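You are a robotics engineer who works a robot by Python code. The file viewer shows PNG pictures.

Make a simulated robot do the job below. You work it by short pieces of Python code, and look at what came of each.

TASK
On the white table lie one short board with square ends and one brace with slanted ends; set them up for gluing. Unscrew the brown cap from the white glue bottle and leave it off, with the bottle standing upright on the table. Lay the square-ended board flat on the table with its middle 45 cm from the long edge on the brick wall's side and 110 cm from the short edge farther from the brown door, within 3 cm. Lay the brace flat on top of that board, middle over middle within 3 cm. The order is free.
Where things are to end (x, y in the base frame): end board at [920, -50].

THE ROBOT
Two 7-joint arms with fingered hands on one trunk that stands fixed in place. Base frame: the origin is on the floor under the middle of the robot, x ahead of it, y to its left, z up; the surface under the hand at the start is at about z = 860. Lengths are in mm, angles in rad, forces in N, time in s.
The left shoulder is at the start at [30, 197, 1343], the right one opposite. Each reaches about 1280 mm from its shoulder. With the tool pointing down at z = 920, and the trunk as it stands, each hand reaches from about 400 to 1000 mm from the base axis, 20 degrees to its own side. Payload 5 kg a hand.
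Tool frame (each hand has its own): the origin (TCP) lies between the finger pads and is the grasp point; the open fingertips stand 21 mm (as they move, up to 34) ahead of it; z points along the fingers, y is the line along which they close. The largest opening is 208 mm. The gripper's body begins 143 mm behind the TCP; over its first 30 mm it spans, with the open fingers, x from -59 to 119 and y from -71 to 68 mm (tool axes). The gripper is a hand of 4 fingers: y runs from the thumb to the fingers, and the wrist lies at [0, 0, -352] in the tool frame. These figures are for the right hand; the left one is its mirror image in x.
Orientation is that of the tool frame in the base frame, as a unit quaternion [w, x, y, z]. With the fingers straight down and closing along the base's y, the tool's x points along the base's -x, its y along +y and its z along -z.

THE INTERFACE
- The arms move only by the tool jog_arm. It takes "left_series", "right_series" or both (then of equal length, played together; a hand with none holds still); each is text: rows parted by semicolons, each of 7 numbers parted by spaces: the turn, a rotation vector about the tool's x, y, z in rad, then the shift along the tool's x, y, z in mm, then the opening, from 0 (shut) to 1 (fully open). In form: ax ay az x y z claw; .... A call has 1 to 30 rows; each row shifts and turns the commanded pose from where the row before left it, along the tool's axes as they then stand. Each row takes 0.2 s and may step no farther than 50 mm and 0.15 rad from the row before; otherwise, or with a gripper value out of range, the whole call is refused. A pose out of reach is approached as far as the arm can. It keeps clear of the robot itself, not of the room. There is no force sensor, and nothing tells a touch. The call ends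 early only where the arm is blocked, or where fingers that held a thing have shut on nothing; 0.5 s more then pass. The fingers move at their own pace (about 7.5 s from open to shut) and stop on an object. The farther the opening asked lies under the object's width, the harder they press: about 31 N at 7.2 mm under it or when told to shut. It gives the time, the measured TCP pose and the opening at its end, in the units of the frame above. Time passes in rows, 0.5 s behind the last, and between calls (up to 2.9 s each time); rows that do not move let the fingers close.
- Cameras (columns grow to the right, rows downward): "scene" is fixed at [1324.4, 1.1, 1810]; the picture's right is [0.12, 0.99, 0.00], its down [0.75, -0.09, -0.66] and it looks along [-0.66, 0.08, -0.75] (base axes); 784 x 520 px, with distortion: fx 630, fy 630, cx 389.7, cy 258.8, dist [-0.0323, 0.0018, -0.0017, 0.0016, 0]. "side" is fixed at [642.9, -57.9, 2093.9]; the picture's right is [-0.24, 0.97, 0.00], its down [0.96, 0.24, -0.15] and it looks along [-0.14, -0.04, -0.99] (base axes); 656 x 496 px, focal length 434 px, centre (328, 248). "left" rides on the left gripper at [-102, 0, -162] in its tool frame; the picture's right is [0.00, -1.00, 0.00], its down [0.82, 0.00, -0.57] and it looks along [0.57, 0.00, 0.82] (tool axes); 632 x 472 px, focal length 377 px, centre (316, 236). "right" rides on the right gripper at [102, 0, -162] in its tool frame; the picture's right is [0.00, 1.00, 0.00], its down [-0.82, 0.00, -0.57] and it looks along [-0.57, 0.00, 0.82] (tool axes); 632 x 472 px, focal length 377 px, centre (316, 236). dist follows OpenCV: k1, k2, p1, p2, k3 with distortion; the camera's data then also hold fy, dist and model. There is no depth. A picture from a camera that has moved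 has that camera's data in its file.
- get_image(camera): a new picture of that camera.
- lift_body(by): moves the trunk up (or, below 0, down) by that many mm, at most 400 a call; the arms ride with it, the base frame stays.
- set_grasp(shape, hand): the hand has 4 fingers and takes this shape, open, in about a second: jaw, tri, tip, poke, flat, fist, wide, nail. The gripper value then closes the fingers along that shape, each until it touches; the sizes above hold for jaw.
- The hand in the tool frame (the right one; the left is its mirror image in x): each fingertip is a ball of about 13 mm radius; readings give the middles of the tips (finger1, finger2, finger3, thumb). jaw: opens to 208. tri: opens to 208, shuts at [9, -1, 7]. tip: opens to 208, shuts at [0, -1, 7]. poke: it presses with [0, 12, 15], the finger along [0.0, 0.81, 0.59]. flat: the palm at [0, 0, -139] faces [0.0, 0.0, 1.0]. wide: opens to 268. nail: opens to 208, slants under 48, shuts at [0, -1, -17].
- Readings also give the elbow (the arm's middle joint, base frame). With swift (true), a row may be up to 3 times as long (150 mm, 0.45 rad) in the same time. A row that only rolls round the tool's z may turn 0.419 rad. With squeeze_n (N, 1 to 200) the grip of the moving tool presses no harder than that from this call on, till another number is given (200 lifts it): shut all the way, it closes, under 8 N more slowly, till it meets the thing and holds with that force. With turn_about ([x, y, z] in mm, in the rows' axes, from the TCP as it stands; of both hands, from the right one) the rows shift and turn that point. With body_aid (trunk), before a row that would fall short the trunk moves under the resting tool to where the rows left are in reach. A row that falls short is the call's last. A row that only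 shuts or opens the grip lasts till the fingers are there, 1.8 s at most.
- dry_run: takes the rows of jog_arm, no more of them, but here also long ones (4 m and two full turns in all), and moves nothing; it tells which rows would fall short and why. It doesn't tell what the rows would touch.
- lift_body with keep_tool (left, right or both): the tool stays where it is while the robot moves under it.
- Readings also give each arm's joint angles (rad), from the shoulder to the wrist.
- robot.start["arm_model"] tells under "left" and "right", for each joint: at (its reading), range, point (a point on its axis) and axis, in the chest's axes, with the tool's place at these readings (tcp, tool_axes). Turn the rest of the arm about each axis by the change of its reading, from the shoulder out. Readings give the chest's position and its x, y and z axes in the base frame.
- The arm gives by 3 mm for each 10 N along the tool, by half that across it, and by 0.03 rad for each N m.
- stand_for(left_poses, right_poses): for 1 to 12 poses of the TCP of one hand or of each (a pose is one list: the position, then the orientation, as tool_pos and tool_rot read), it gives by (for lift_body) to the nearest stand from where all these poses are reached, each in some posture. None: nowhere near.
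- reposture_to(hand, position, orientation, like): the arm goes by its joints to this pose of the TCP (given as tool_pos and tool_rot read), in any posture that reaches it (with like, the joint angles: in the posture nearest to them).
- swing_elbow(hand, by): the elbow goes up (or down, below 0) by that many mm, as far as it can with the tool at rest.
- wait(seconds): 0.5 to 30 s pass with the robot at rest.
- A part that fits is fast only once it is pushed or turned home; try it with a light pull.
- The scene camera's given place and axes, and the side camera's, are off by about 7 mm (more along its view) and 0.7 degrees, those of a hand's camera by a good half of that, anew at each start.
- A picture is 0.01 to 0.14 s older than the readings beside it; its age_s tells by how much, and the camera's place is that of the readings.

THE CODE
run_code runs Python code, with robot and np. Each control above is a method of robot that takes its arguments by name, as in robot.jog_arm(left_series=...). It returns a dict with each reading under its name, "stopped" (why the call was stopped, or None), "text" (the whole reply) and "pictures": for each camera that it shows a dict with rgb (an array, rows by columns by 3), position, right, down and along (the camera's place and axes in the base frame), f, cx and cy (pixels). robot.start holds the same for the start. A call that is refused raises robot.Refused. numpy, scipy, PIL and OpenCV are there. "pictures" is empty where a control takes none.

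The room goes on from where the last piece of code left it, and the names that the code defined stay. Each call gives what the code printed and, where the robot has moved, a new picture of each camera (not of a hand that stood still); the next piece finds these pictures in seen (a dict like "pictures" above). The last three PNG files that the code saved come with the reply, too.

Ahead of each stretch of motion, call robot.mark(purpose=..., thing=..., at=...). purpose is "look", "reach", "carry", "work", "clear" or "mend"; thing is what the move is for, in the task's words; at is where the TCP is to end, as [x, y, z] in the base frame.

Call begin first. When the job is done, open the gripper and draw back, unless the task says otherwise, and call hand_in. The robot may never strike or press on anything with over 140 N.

Request:
begin()

```text
The code runs in /workdir/runs/start0.
time: 0.0
left_tool_pos: [701.0, 275.8, 1187.4]
left_tool_rot: [0.001, 0.0, 1.0, 0.0]
left_gripper_width: 207.6
left_shape: jaw
left_fingertips: [[-36.9, 117.5, 7.8], [-0.2, 117.0, 8.0], [36.8, 117.1, 7.4], [0.1, -120.2, 6.2]]
left_joint angles: [-0.079, 0.49, -0.119, 1.614, -0.34, 1.052, 1.717]
left_elbow: [293.6, 318.9, 1724.4]
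right_tool_pos: [703.0, -315.5, 1164.6]
right_tool_rot: [-0.001, -0.001, 1.0, 0.0]
right_gripper_width: 208.0
right_shape: jaw
right_fingertips: [[36.9, 114.5, 9.0], [-0.3, 116.1, 8.6], [-36.6, 116.2, 8.1], [-0.4, -118.9, 6.2]]
right_joint angles: [0.012, 0.501, -0.087, 1.614, -0.361, 1.023, -1.471]
right_elbow: [300.6, -341.1, 1717.5]
trunk travel left (down, up): [-196.0, 294.0]
chest position: [5.9, -0.6, 1342.1]
chest axes: [[1.0, 0.0, -0.0041], [0.0, 1.0, 0.0001], [0.0041, -0.0001, 1.0]]
at 0 s; pictures: scene, right, left, side
```

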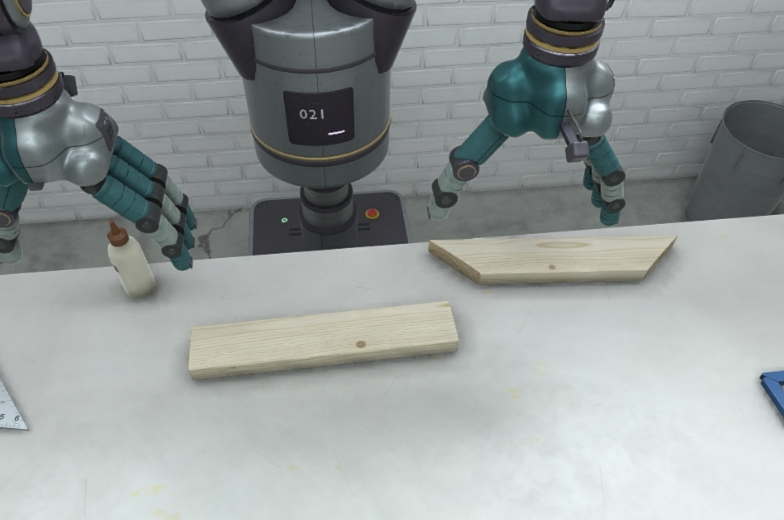

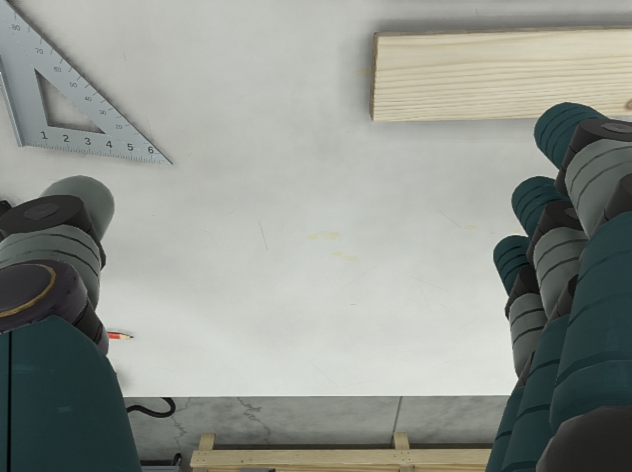

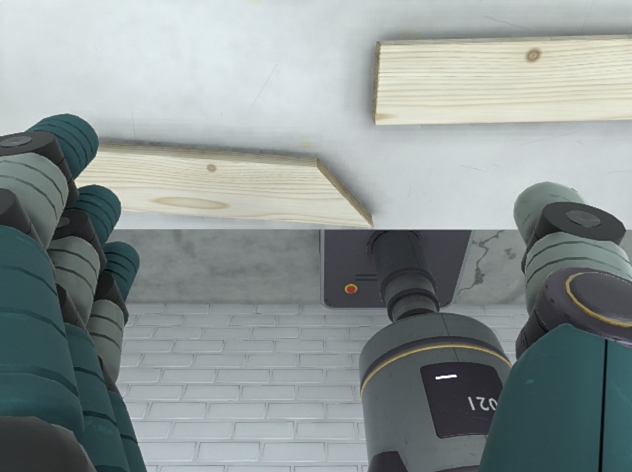

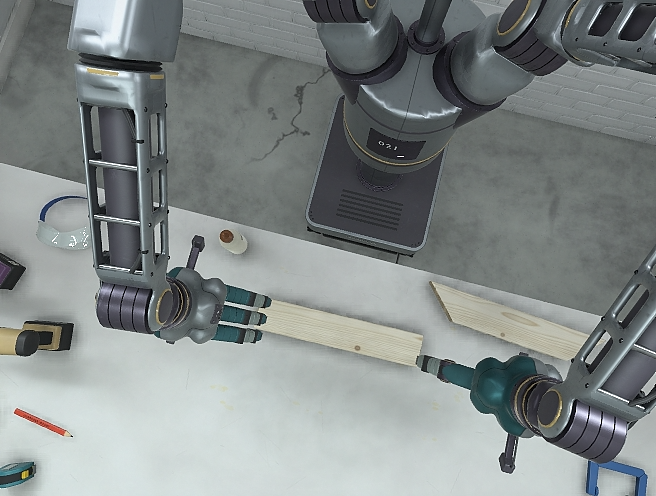

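```python
import json, cv2
from PIL import Image
S=robot.start
print([k for k in S])
P0=S['pictures']
for k,p in P0.items():
    print(k,{a:(b if a!='rgb' else b.shape) for a,b in p.items()})
    Image.fromarray(p['rgb']).save(f'start_{k}.png')
print(S['arm_model'])
print([m for m in dir(robot) if not m.startswith('_')])
def crop(p,x0,y0,x1,y1,s,name):
    im=Image.fromarray(p['rgb'][y0:y1,x0:x1]).resize(((x1-x0)*s,(y1-y0)*s),Image.BICUBIC); im.save(name)
crop(P0['scene'],80,200,200,320,8,'a.png')
crop(P0['side'],200,210,270,280,12,'b.png')
```

```text
['stopped', 'text', 'time', 'left_tool_pos', 'left_tool_rot', 'left_gripper_width', 'left_shape', 'left_fingertips', 'left_joint angles', 'left_elbow', 'right_tool_pos', 'right_tool_rot', 'right_gripper_width', 'right_shape', 'right_fingertips', 'right_joint angles', 'right_elbow', 'trunk travel left (down, up)', 'chest position', 'chest axes', 'pictures', 'arm_model']
scene {'position': array([1.3244e+03, 1.1000e+00, 1.8100e+03]), 'right': array([0.1165, 0.9932, 0.    ]), 'down': array([ 0.7463, -0.0876, -0.6598]), 'along': array([-0.6553,  0.0769, -0.7514]), 'f': 630.0, 'cx': 389.7, 'cy': 258.8, 'fy': 630.0, 'dist': array([-0.0323,  0.0018, -0.0017,  0.0016,  0.    ]), 'model': 'radial', 'age_s': 0.072, 'rgb': (520, 784, 3)}
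right {'position': array([ 600.3, -315.5, 1326.4]), 'right': array([0.0044, 1.    , 0.0017]), 'down': array([ 0.8217, -0.0046,  0.5699]), 'along': array([ 0.5698, -0.0011, -0.8217]), 'f': 376.8, 'cx': 316.0, 'cy': 236.0, 'age_s': 0.025, 'rgb': (472, 632, 3)}
left {'position': array([ 801. ,  276.5, 1349.1]), 'right': array([ 4.9e-03, -1.0e+00, -1.0e-04]), 'down': array([-0.8197, -0.0041,  0.5729]), 'along': array([-0.5729, -0.0028, -0.8197]), 'f': 376.8, 'cx': 316.0, 'cy': 236.0, 'age_s': 0.046, 'rgb': (472, 632, 3)}
side {'position': array([ 642.9,  -57.9, 2093.9]), 'right': array([-0.2436,  0.9699,  0.    ]), 'down': array([ 0.959 ,  0.2409, -0.1492]), 'along': array([-0.1447, -0.0364, -0.9888]), 'f': 434.2, 'cx': 328.0, 'cy': 248.0, 'age_s': 0.099, 'rgb': (496, 656, 3)}
{'left': {'at': [-0.07854, 0.49009, -0.11798, 1.61478, -0.34051, 1.05278, 1.71671], 'range': [[-2.25147, 2.25147], [-1.46608, 2.05949], [-2.56563, 2.56563], [0.03491, 2.56563], [-2.86234, 2.86234], [-2.00713, 2.00713], [-3.00197, 3.00197]], 'point': [[25.1, 135.9, -165.4], [24.4, 197.0, 1.8], [91.3, 235.4, 122.9], [285.4, 320.2, 385.8], [429.1, 313.6, 352.2], [688.3, 275.7, 205.4], [688.8, 275.7, 135.4]], 'axis': [[-0.0039, 0.343, 0.9394], [0.0799, 0.9365, -0.3416], [-0.4658, -0.2679, -0.8434], [-0.0244, 0.9566, -0.2904], [-0.8632, 0.1264, 0.4889], [0.1454, 0.9894, 0.001], [-0.0073, 0.0, 1.0]], 'slides': [False, False, False, False, False, False, False], 'tcp': [690.9, 275.7, -146.8], 'tool_axes': [[-1.0, 0.0001, -0.0073], [0.0001, 1.0, 0.0], [0.0073, 0.0, -1.0]]}, 'right': {'at': [0.01274, 0.50091, -0.08692, 1.6146, -0.36128, 1.02259, -1.47061], 'range': [[-2.25147, 2.25147], [-1.46608, 2.05949], [-2.56563, 2.56563], [0.03491, 2.56563], [-2.86234, 2.86234], [-2.00713, 2.00713], [-3.00197, 3.00197]], 'point':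 [[25.1, -135.8, -165.4], [24.4, -196.8, 1.8], [92.9, -240.8, 120.1], [290.2, -340.3, 375.3], [432.9, -341.3, 337.1], [689.0, -315.7, 182.5], [689.6, -315.7, 112.5]], 'axis': [[0.0039, 0.3429, -0.9394], [0.0113, 0.9393, 0.3429], [0.4767, -0.3065, 0.8239], [0.0875, 0.9491, 0.3024], [0.853, 0.0854, -0.515], [-0.1001, 0.995, -0.0007], [0.0072, 0.0, -1.0]], 'slides': [False, False, False, False, False, False, False], 'tcp': [691.6, -315.6, -169.7], 'tool_axes': [[-1.0, 0.0, -0.0072], [0.0, 1.0, 0.0], [0.0072, 0.0, -1.0]]}}
['Refused', 'start']
at 0 s; pictures: start_side.png, a.png, b.png
```

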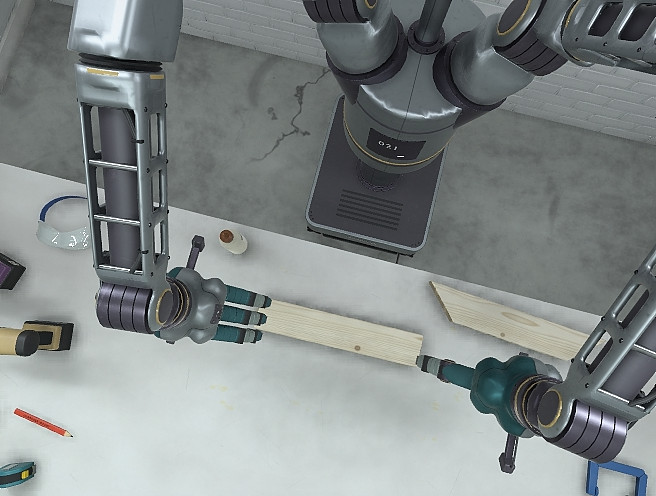

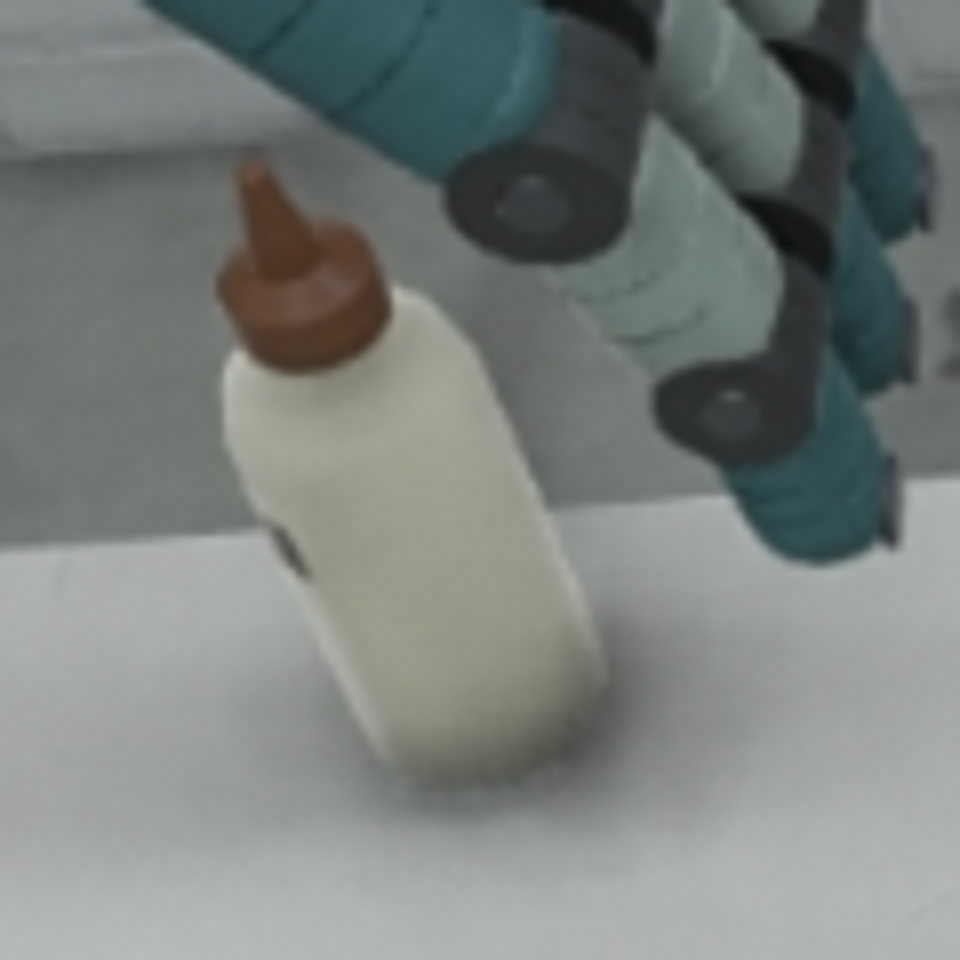

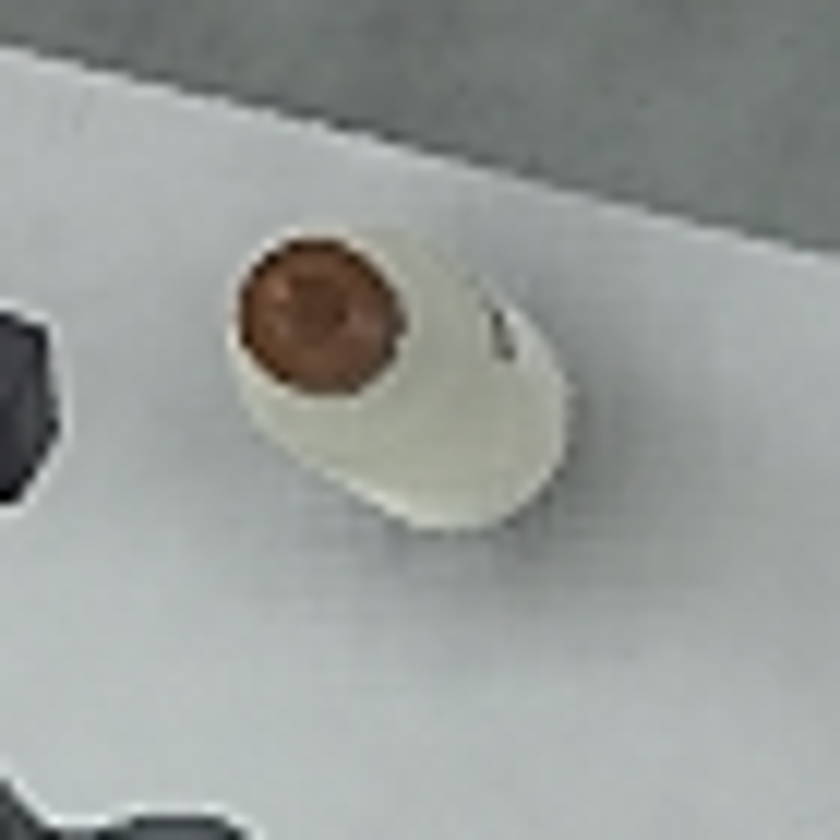

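```python
from scipy.spatial.transform import Rotation as Rot
from scipy.optimize import least_squares
from PIL import ImageDraw
def ray(p,u,v):
    if 'dist' in p:
        K=np.array([[p['f'],0,p['cx']],[0,p['fy'],p['cy']],[0,0,1]])
        x,y=cv2.undistortPoints(np.array([[[u,v]]],float),K,np.array(p['dist']))[0,0]
    else:
        x=(u-p['cx'])/p['f'];y=(v-p['cy'])/p['f']
    d=x*np.array(p['right'])+y*np.array(p['down'])+np.array(p['along'])
    return np.array(p['position'],float),d/np.linalg.norm(d)
def onz(p,u,v,z):
    o,d=ray(p,u,v);return o+d*(z-o[2])/d[2]
def proj(p,X):
    X=np.atleast_2d(np.array(X,float))-p['position']
    c=np.stack([X@p['right'],X@p['down'],X@p['along']],1)
    x=c[:,0]/c[:,2];y=c[:,1]/c[:,2]
    if 'dist' in p:
        k1,k2,p1,p2,k3=p['dist'];r2=x*x+y*y;g=1+k1*r2+k2*r2**2+k3*r2**3
        x,y=x*g+2*p1*x*y+p2*(r2+2*x*x),y*g+p1*(r2+2*y*y)+2*p2*x*y
    return np.stack([x*p['f']+p['cx'],y*p.get('fy',p['f'])+p['cy']],1)
def tri(obs):
    A=np.zeros((3,3));b=np.zeros(3);R=[]
    for p,u,v in obs:
        o,d=ray(p,u,v);M=np.eye(3)-np.outer(d,d);A+=M;b+=M@o;R.append((o,M))
    X=np.linalg.solve(A,b)
    return X.round(1),[round(float(np.linalg.norm(M@(X-o))),1) for o,M in R]
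def gcrop(p,x0,y0,x1,y1,s,name=None,step=10,pts=None):
    rgb=p['rgb'] if isinstance(p,dict) else p
    im=Image.fromarray(rgb[y0:y1,x0:x1]).resize(((x1-x0)*s,(y1-y0)*s),Image.BICUBIC)
    d=ImageDraw.Draw(im)
    for x in range((x0//step+1)*step,x1,step):
        X=(x-x0+.5)*s; d.line([X,0,X,8],fill=(255,0,0)); d.text((X-8,9),str(x),fill=(255,0,0))
        for y in range((y0//step+1)*step,y1,step):
            Y=(y-y0+.5)*s; d.point([(X,Y),(X+1,Y),(X,Y+1),(X+1,Y+1)],fill=(255,0,0))
    for y in range((y0//step+1)*step,y1,step):
        Y=(y-y0+.5)*s; d.line([0,Y,8,Y],fill=(255,0,0)); d.text((9,Y-5),str(y),fill=(255,0,0))
    if pts is not None:
        for u,v in pts:
            X=(u-x0+.5)*s;Y=(v-y0+.5)*s;d.ellipse([X-1.5,Y-1.5,X+1.5,Y+1.5],fill=(0,0,255))
    if name: im.save(name)
    return im
gcrop(P0['scene'],170,280,480,400,4,'a.png',20)
gcrop(P0['scene'],410,215,700,305,4,'b.png',20)
gcrop(P0['side'],240,260,610,390,4,'c.png',20)
```

```text
at 0 s; pictures: a.png, b.png, c.png
```

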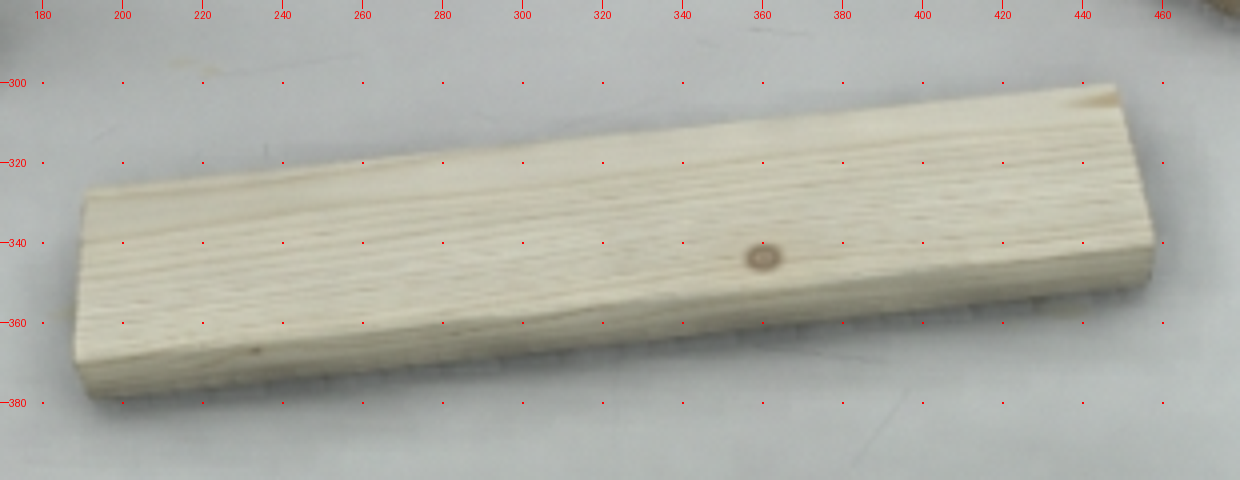

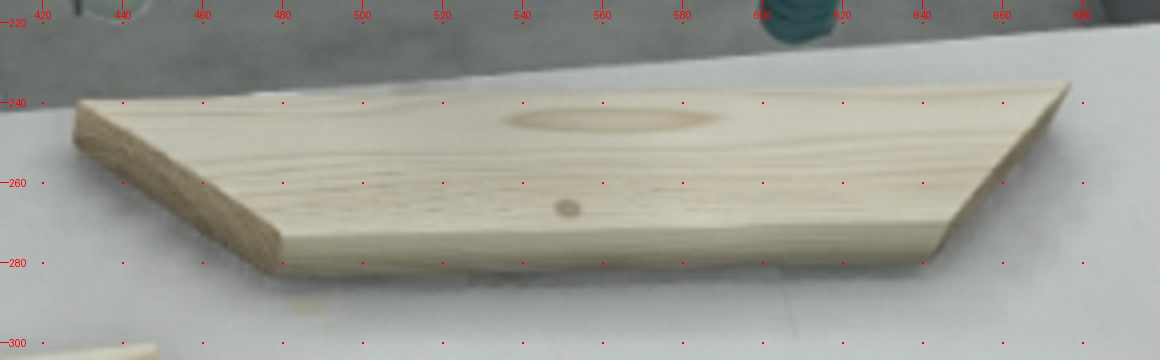

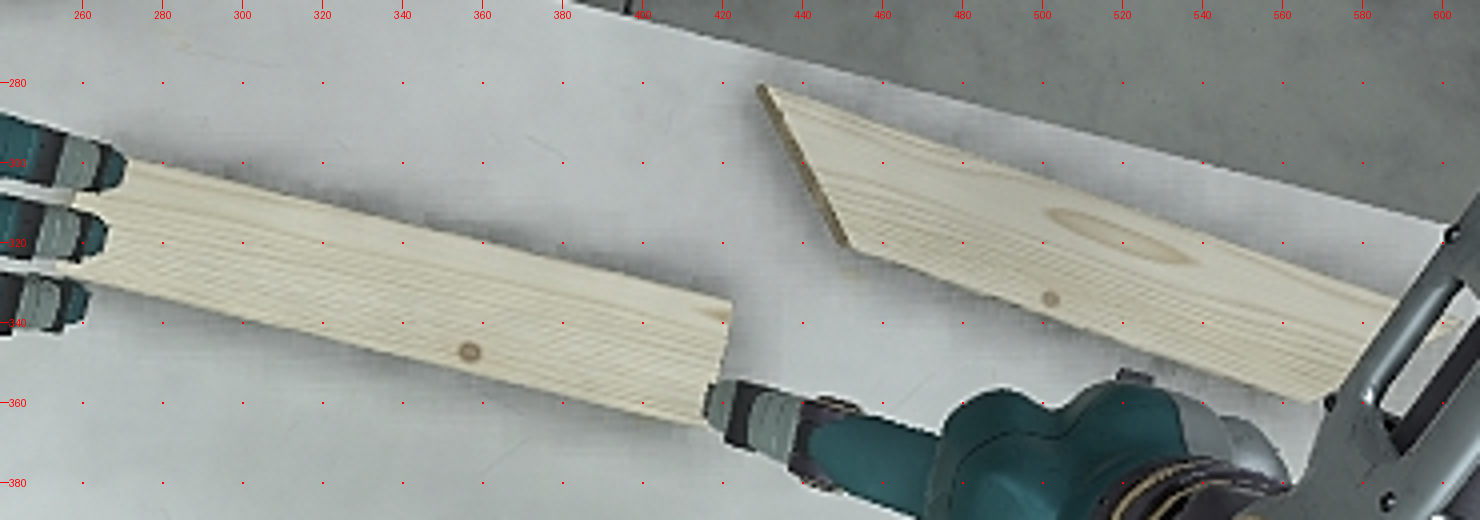

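```python
gcrop(P0['left'],290,20,632,245,4,'a.png',20)
gcrop(P0['left'],70,120,400,245,4,'b.png',20)
gcrop(P0['right'],350,10,632,140,4,'c.png',20)
```

```text
at 0 s; pictures: a.png, b.png, c.png
```

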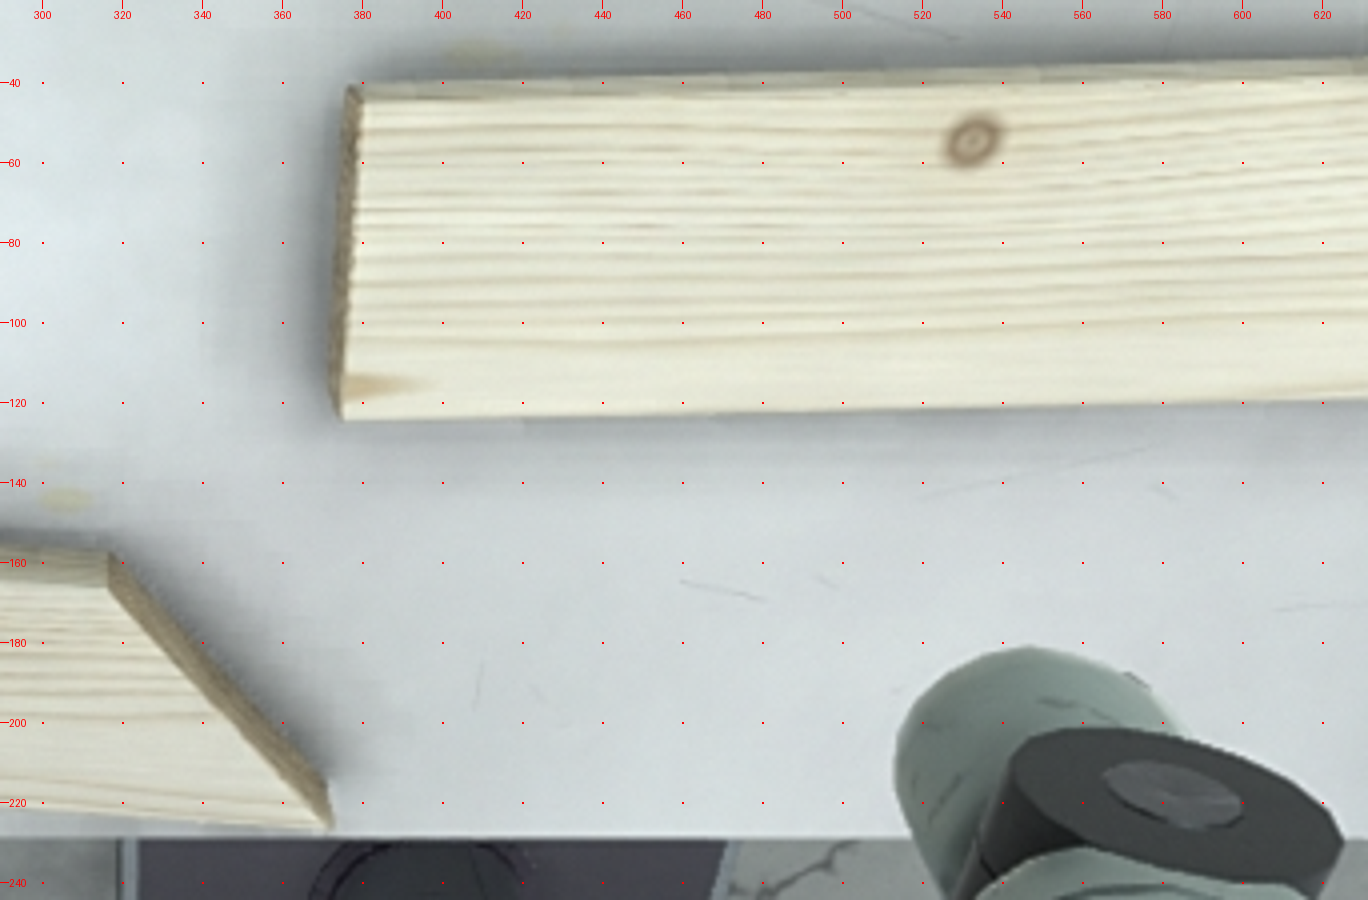

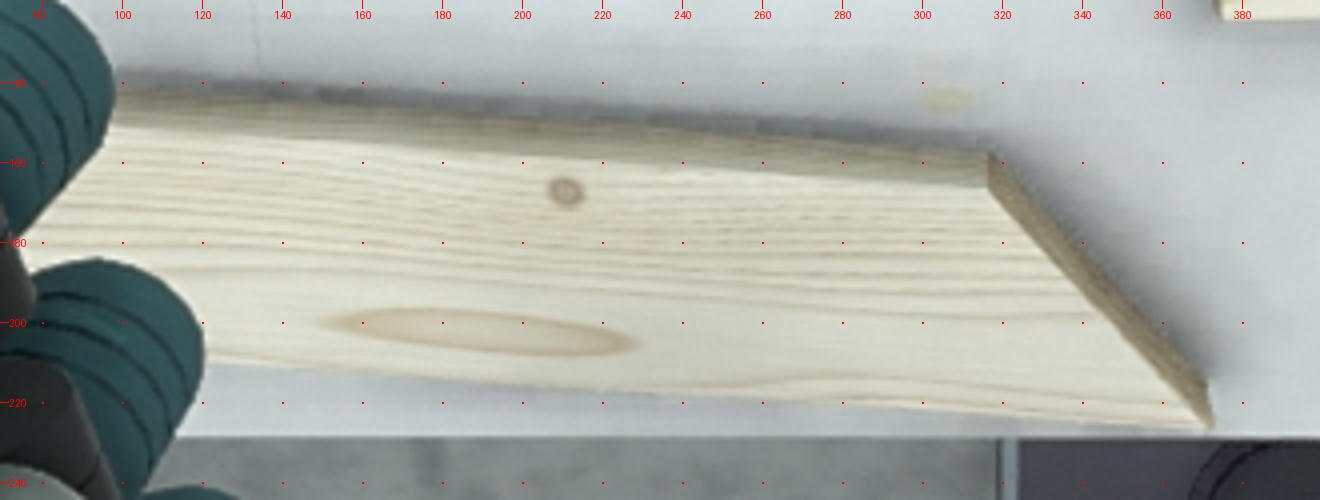

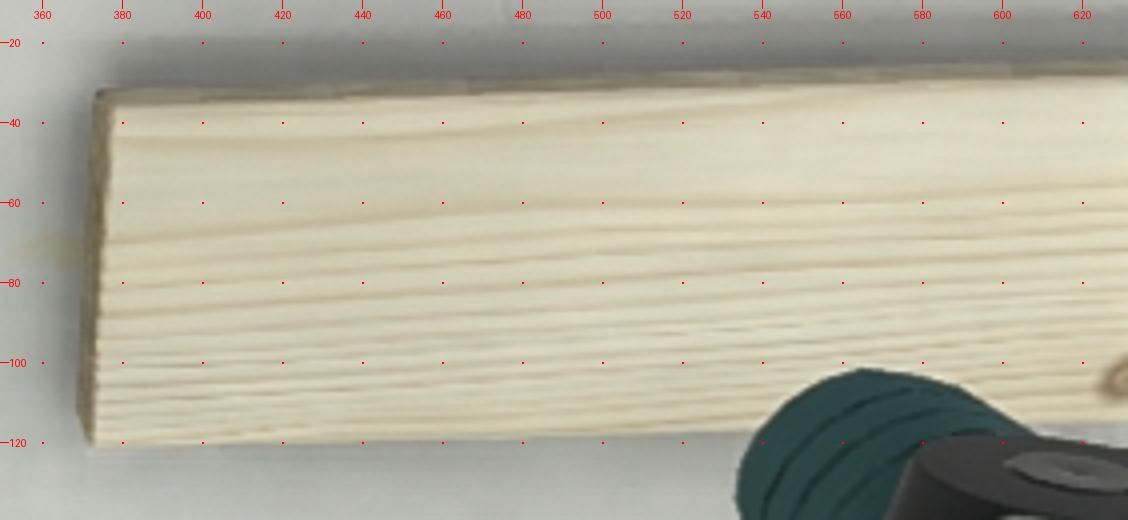

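```python
obs={
'B1':dict(scene=(191,326),right=(378,35.5)),
'B2':dict(scene=(188.3,370),right=(373,121)),
'B3':dict(scene=(448.5,300.5),side=(422.5,334.5),left=(375,124.3)),
'B4':dict(scene=(458,340),left=(380.5,44.5)),
'BK':dict(scene=(360.2,343.6),side=(356.8,347.3),left=(532.5,54.7),right=(632,103.3)),
'R1':dict(scene=(429,239.5),side=(431,280.5),left=(372.5,226.7)),
'R2':dict(scene=(480,273.5),side=(452.5,321),left=(316.3,166.2)),
'R3':dict(scene=(646.5,269.5),side=(568,360)),
'RK':dict(scene=(551.2,266.4),side=(502,334),left=(210.7,167.2)),
'tB2':dict(scene=(192,379.5),right=(368.7,112)),
'tB4':dict(scene=(456.3,350),left=(376.3,40.5)),
'tR2':dict(scene=(478,283),left=(316.5,157)),
'tY':dict(scene=(487,290.5),left=(306,144.2),side=(452.5,327.5)),
'tSq':dict(scene=(28,430),right=(173,164)),
'tPen':dict(right=(134,337),side=(73,436)),
}
for k,o in obs.items(): print(k,tri([(P0[c],*uv) for c,uv in o.items()]))
print('tip',tri([(P0['scene'],80+254/8-.5,200+168/8-.5),(P0['side'],200+298/12-.5,210+290/12-.5)]))
gcrop(P0['scene'],0,360,220,520,5,'a.png',20)
gcrop(P0['right'],0,120,380,360,4,'b.png',20)
gcrop(P0['side'],0,340,280,496,5,'c.png',20)
```

```text
B1 (array([ 652.9, -261.8,  913.5]), [8.1, 8.1])
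B2 (array([ 738.6, -259.5,  907.1]), [8.7, 8.7])
B3 (array([638.3, 199.7, 885.7]), [9.7, 7.2, 8.5])
B4 (array([731.6, 198.2, 892.5]), [9.2, 9.2])
BK (array([718.7,  33.3, 896.8]), [12.4, 9.5, 10.5, 3.3])
R1 (array([486.7, 189.1, 888.5]), [11.7, 8.1, 8.2])
R2 (array([581.5, 271.9, 885.3]), [10.6, 6.7, 8.4])
R3 (array([604.7, 591.6, 889.7]), [8.0, 8.0])
RK (array([583.1, 409.9, 890.9]), [9.8, 4.8, 8.2])
tB2 (array([ 738. , -260.8,  875.7]), [8.8, 8.8])
tB4 (array([731.2, 198.2, 860.2]), [9.5, 9.5])
tR2 (array([586. , 267.6, 860.7]), [9.4, 9.4])
tY (array([598.1, 285.7, 851.4]), [10.6, 9.3, 6.3])
tSq (array([ 805.8, -515.1,  870.4]), [12.8, 12.8])
tPen (array([1116.4, -632.9,  887.6]), [0.5, 0.5])
tip (array([ 520.7, -366.8, 1050.3]), [16.1, 16.1])
at 0 s; pictures: a.png, b.png, c.png
```

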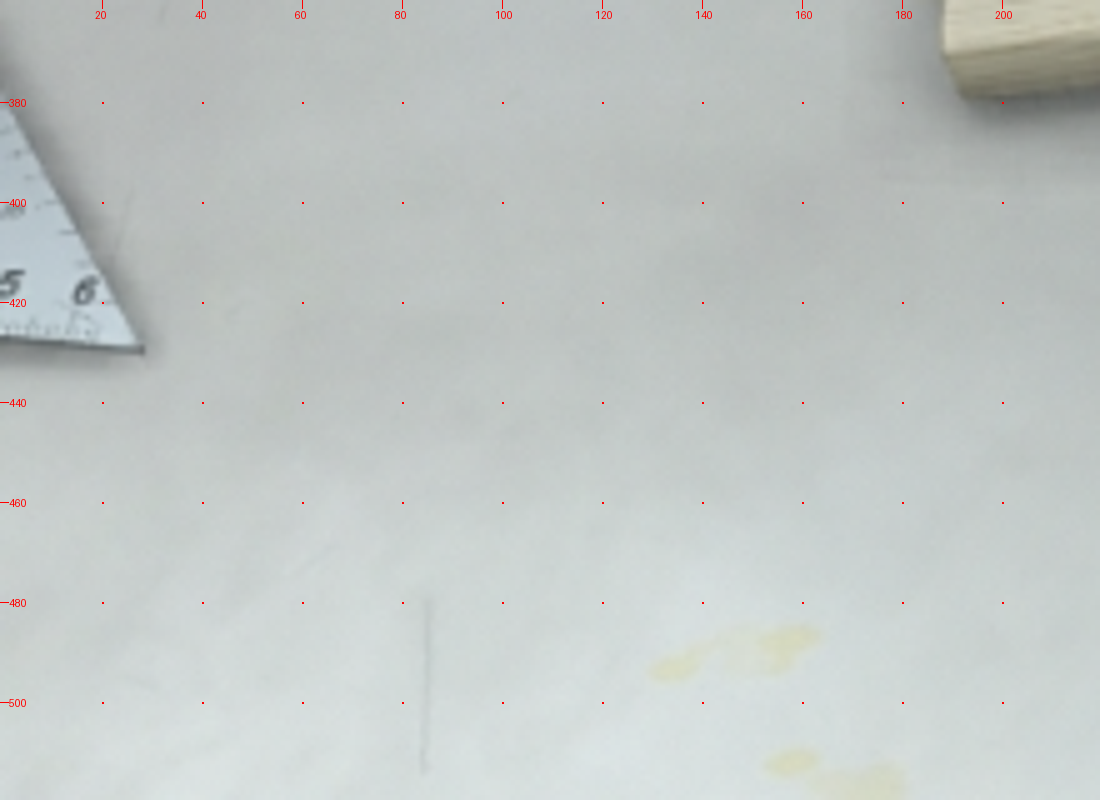

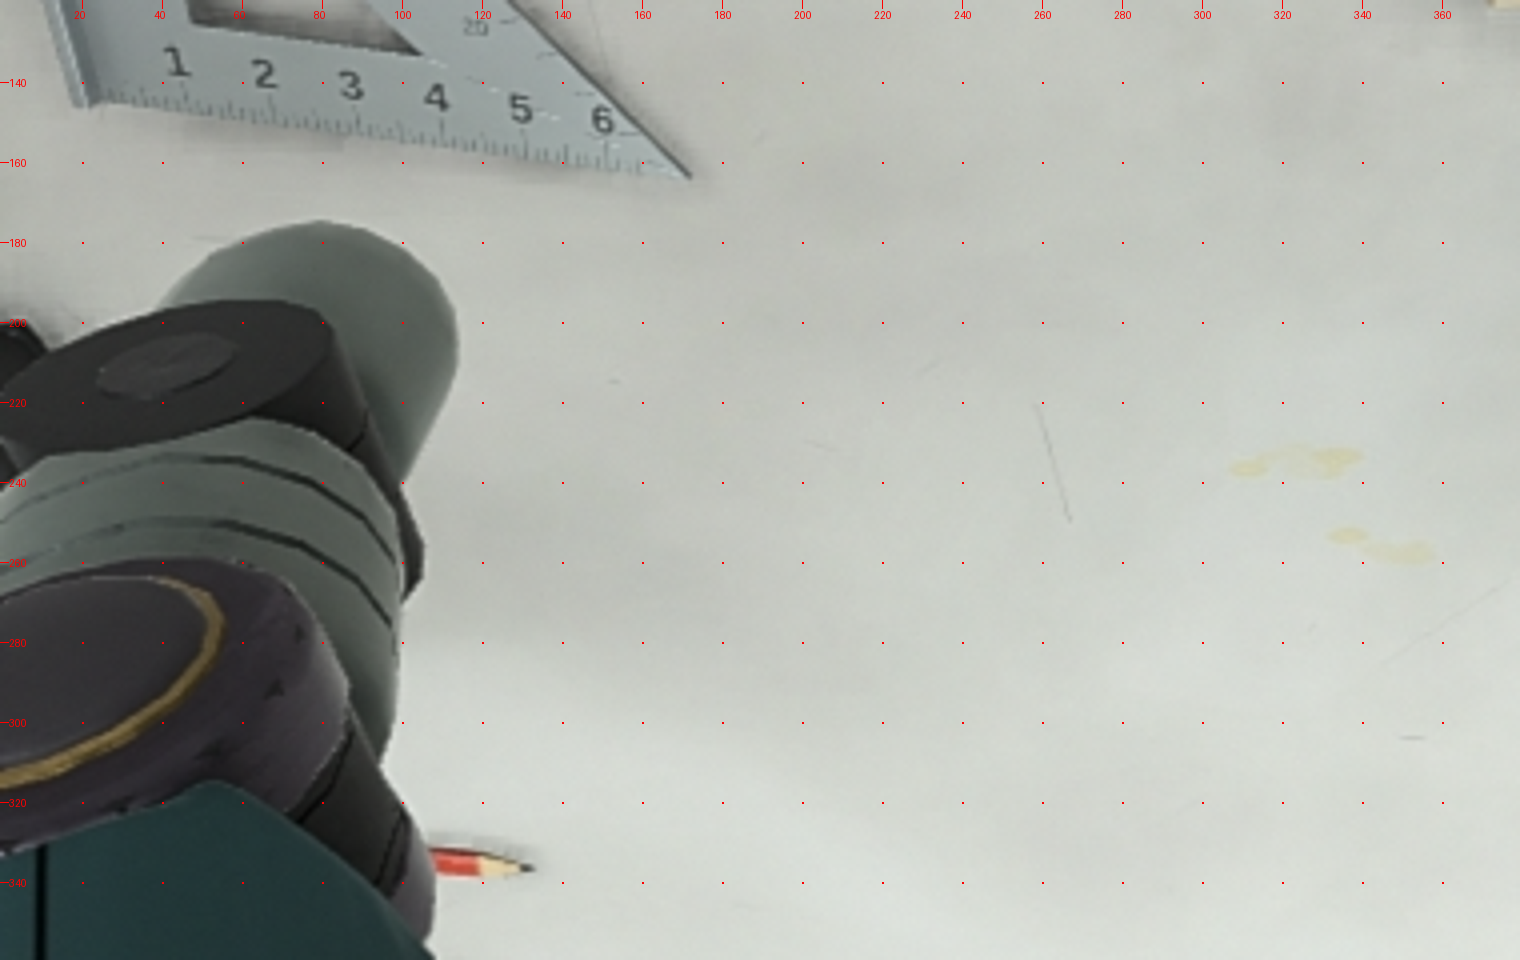

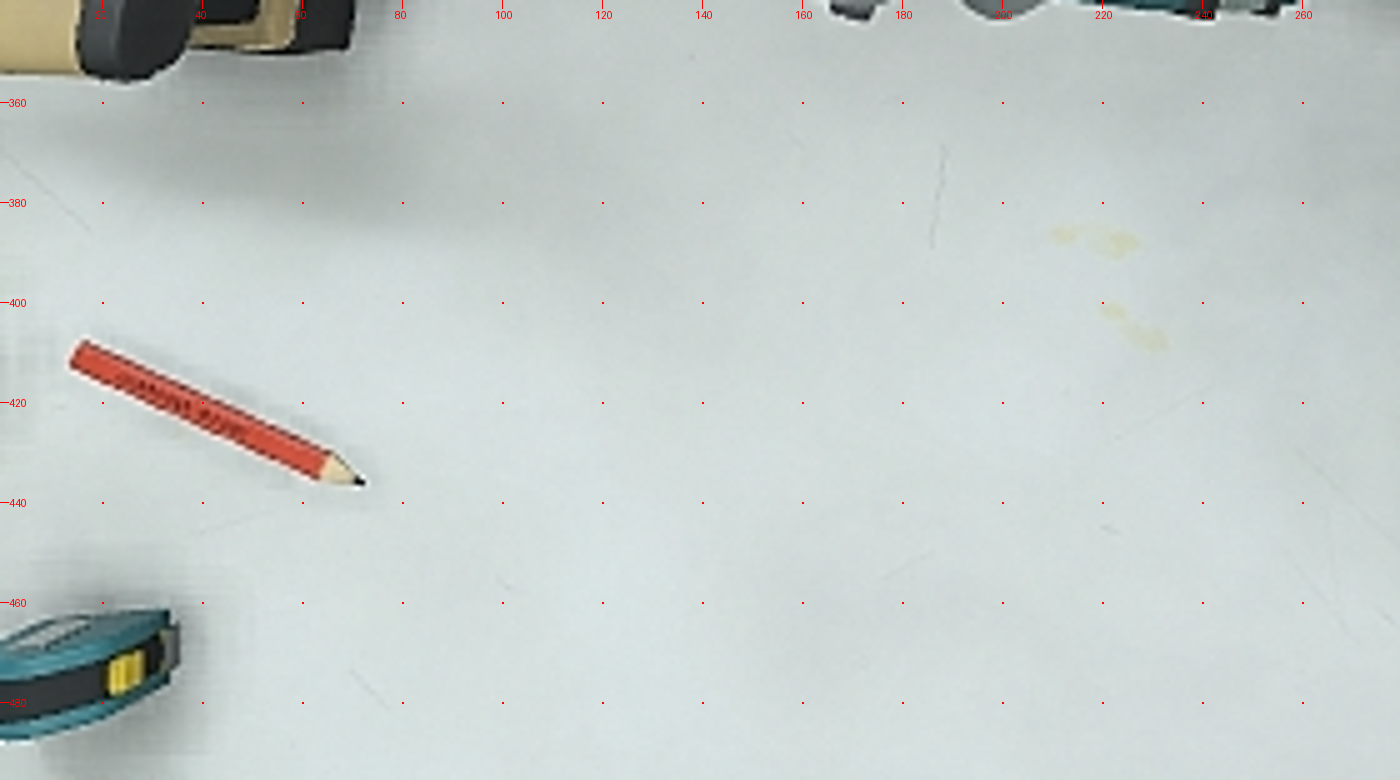

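```python
obs.update({
'tSq':dict(scene=(28.3,429.6),right=(172.3,163.7)),
'tPen':dict(right=(133,336.5),side=(72.5,436)),
'tY1':dict(scene=(134.5,493.3),right=(311.5,236.5),side=(212,386.4)),
'tY2':dict(scene=(158,512),right=(336.3,253.2),side=(222.3,401.8)),
'tS1':dict(scene=(85.4,479),right=(258.3,220),side=(188.3,368.5)),
'tS2':dict(scene=(84.2,514.5),right=(267,250),side=(185.7,389.3)),
'tS3':dict(right=(352.3,304),side=(221.7,445.4)),
'Tip':dict(scene=(80+254/8-.5,200+168/8-.5),side=(200+298/12-.5,210+290/12-.5)),
})
def adj(p,d):
    q=dict(p);B=np.array([p['right'],p['down'],p['along']]).T
    B2=B@Rot.from_rotvec(d[:3]).as_matrix()
    q['right'],q['down'],q['along']=B2.T
    q['position']=np.array(p['position'])+B@d[3:6]
    return q
cams=['scene','side','left','right']
names=list(obs)
X0=np.array([tri([(P0[c],*uv) for c,uv in obs[k].items()])[0] for k in names])
def res(v):
    D=v[:24].reshape(4,6);X=v[24:-2].reshape(-1,3);zt,zb=v[-2:]
    C={c:adj(P0[c],D[i]) for i,c in enumerate(cams)}
    r=[]
    for k,x in zip(names,X):
        for c,uv in obs[k].items(): r+=list((proj(C[c],x)[0]-uv)/0.6)
        if k[0]=='t': r.append((x[2]-zt-(3 if k in('tSq','tPen') else 0))/(2 if k in('tSq','tPen') else .3))
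        if k[0] in 'BR': r.append((x[2]-zb)/.3)
    for i,c in enumerate(cams):
        s=1 if i<2 else .55
        r+=list(D[i,:3]/(0.008*s))+list(D[i,3:]/(np.array([5,5,8])*s))
    r.append((zt-860)/4)
    return np.array(r)
sol=least_squares(res,np.r_[np.zeros(24),X0.ravel(),860,890],x_scale='jac')
D=sol.x[:24].reshape(4,6);print(D.round(4),sol.x[-2:],sol.cost)
XP=dict(zip(names,sol.x[24:-2].reshape(-1,3)))
for k in names:print(k,XP[k].round(1))
DC=dict(zip(cams,D))
C0={c:adj(P0[c],DC[c]) for c in cams}
def Rq(q): return Rot.from_quat([q[1],q[2],q[3],q[0]])
def tips(S,h): return np.array(S[h+'_tool_pos'])+Rq(S[h+'_tool_rot']).apply(np.array(S[h+'_fingertips']))
T=np.r_[tips(S,'left'),tips(S,'right')]
gcrop(P0['scene'],0,150,660,300,2,'a.png',20,proj(C0['scene'],T))
gcrop(P0['side'],220,270,480,400,5,'b.png',20,proj(C0['side'],T))
```

```text
[[-6.70000e-03  1.52000e-02 -7.20000e-03 -7.80700e-01 -4.87700e-01
   9.31700e+00]
 [-5.50000e-03 -6.30000e-03 -4.40000e-03 -1.41000e-02  2.91210e+00
  -1.19778e+01]
 [-2.50000e-03 -1.90000e-03  3.10000e-03 -2.16000e-02  1.20030e+00
   2.50960e+00]
 [-3.80000e-03 -1.00000e-03 -2.30000e-03 -1.30500e-01  1.10950e+00
   1.98800e+00]] [859.11991732 893.4641124 ] 18.69480448471097
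B1 [ 655.  -252.8  893.5]
B2 [ 743.  -250.5  893.4]
B3 [646.4 204.4 893.4]
B4 [733.6 206.2 893.5]
BK [723.6  37.9 893.5]
R1 [495.9 194.1 893.5]
R2 [590.7 275.6 893.4]
R3 [615.4 596.5 893.4]
RK [589.4 413.8 893.5]
tB2 [ 742.4 -251.7  859.2]
tB4 [732.7 206.3 859.1]
tR2 [588.3 275.9 859.1]
tY [606.9 289.6 859.1]
tSq [ 809.  -506.5  862.2]
tPen [1150.1 -654.6  862.8]
tY1 [ 929.7 -323.5  859.1]
tY2 [ 961.8 -285.1  859.1]
tS1 [ 899.8 -401.3  859.1]
tS2 [ 954.9 -393.   859.1]
tS3 [1071.9 -254.4  859.1]
Tip [ 528.6 -362.8 1040.6]
at 0 s; pictures: a.png, b.png
```

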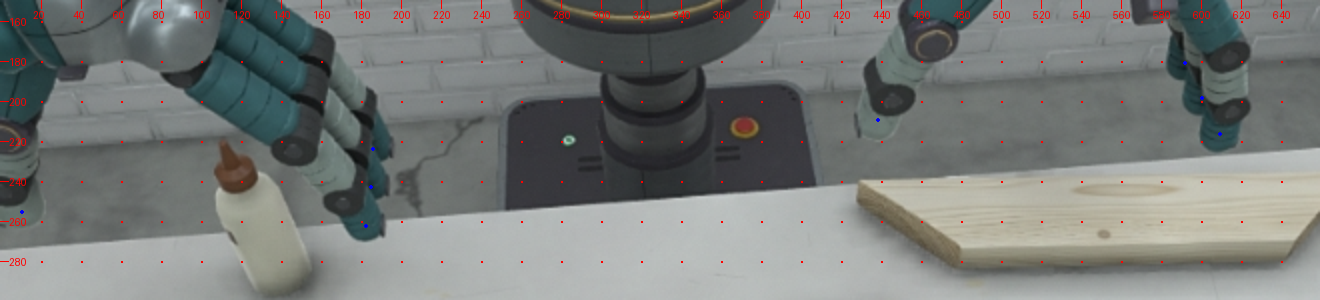

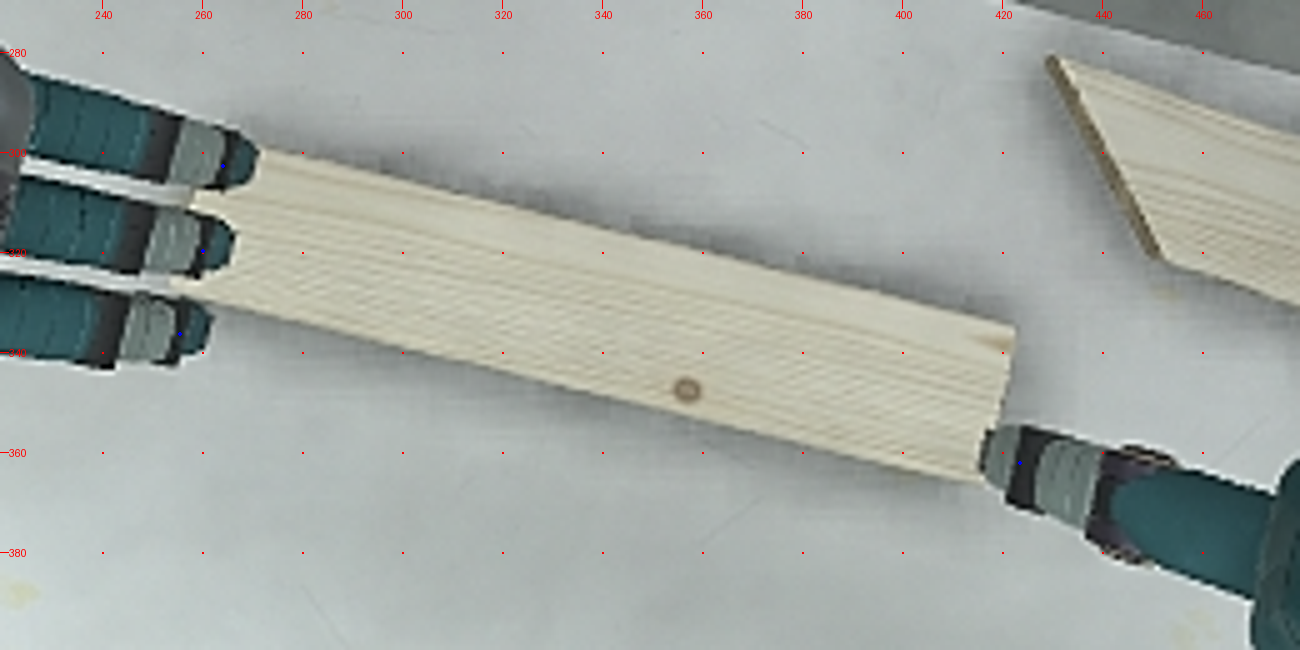

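```python
XP['R4']=onz(C0['scene'],677,235,893.5);print(XP['R4'])
Bc=np.mean([XP[k] for k in('B1','B2','B3','B4')],0);Rc=np.mean([XP[k] for k in('R1','R2','R3','R4')],0)
db=(XP['B3']+XP['B4']-XP['B1']-XP['B2']);dr=(XP['R4']+XP['R3']-XP['R1']-XP['R2'])
print(Bc,np.degrees(np.arctan2(-db[0],db[1])),Rc,np.degrees(np.arctan2(-dr[0],dr[1])))
print('edge',onz(C0['left'],200,228.5,859),onz(C0['left'],480,228.8,859),onz(C0['right'],300,396,859))
def rings(c,prof,n=36):
    a=np.linspace(0,2*np.pi,n,endpoint=False)
    return np.concatenate([np.c_[c[0]+r*np.cos(a),c[1]+r*np.sin(a),np.full(n,z)] for r,z in prof])
prof=[(26,861),(26,972),(16,995),(16,1011),(3,1040)]
pts=rings((528.6,-362.8),prof)
gcrop(P0['scene'],90,210,180,310,10,'a.png',10,proj(C0['scene'],pts))
gcrop(P0['side'],210,220,260,265,20,'b.png',10,proj(C0['side'],pts))
gcrop(P0['scene'],0,0,220,290,4,'c.png',20)
```

```text
[536.70123846 691.5063129  893.5       ]
[694.49555557 -23.18635464 893.45313071] 1.1294242229769862 [559.69091541 439.41570379 893.45752987] -4.574317699489118
edge [469.31967353 457.28939161 859.        ] [469.26928004  19.42965835 859.        ] [1347.67571062 -352.5447071   859.        ]
at 0 s; pictures: a.png, b.png, c.png
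```

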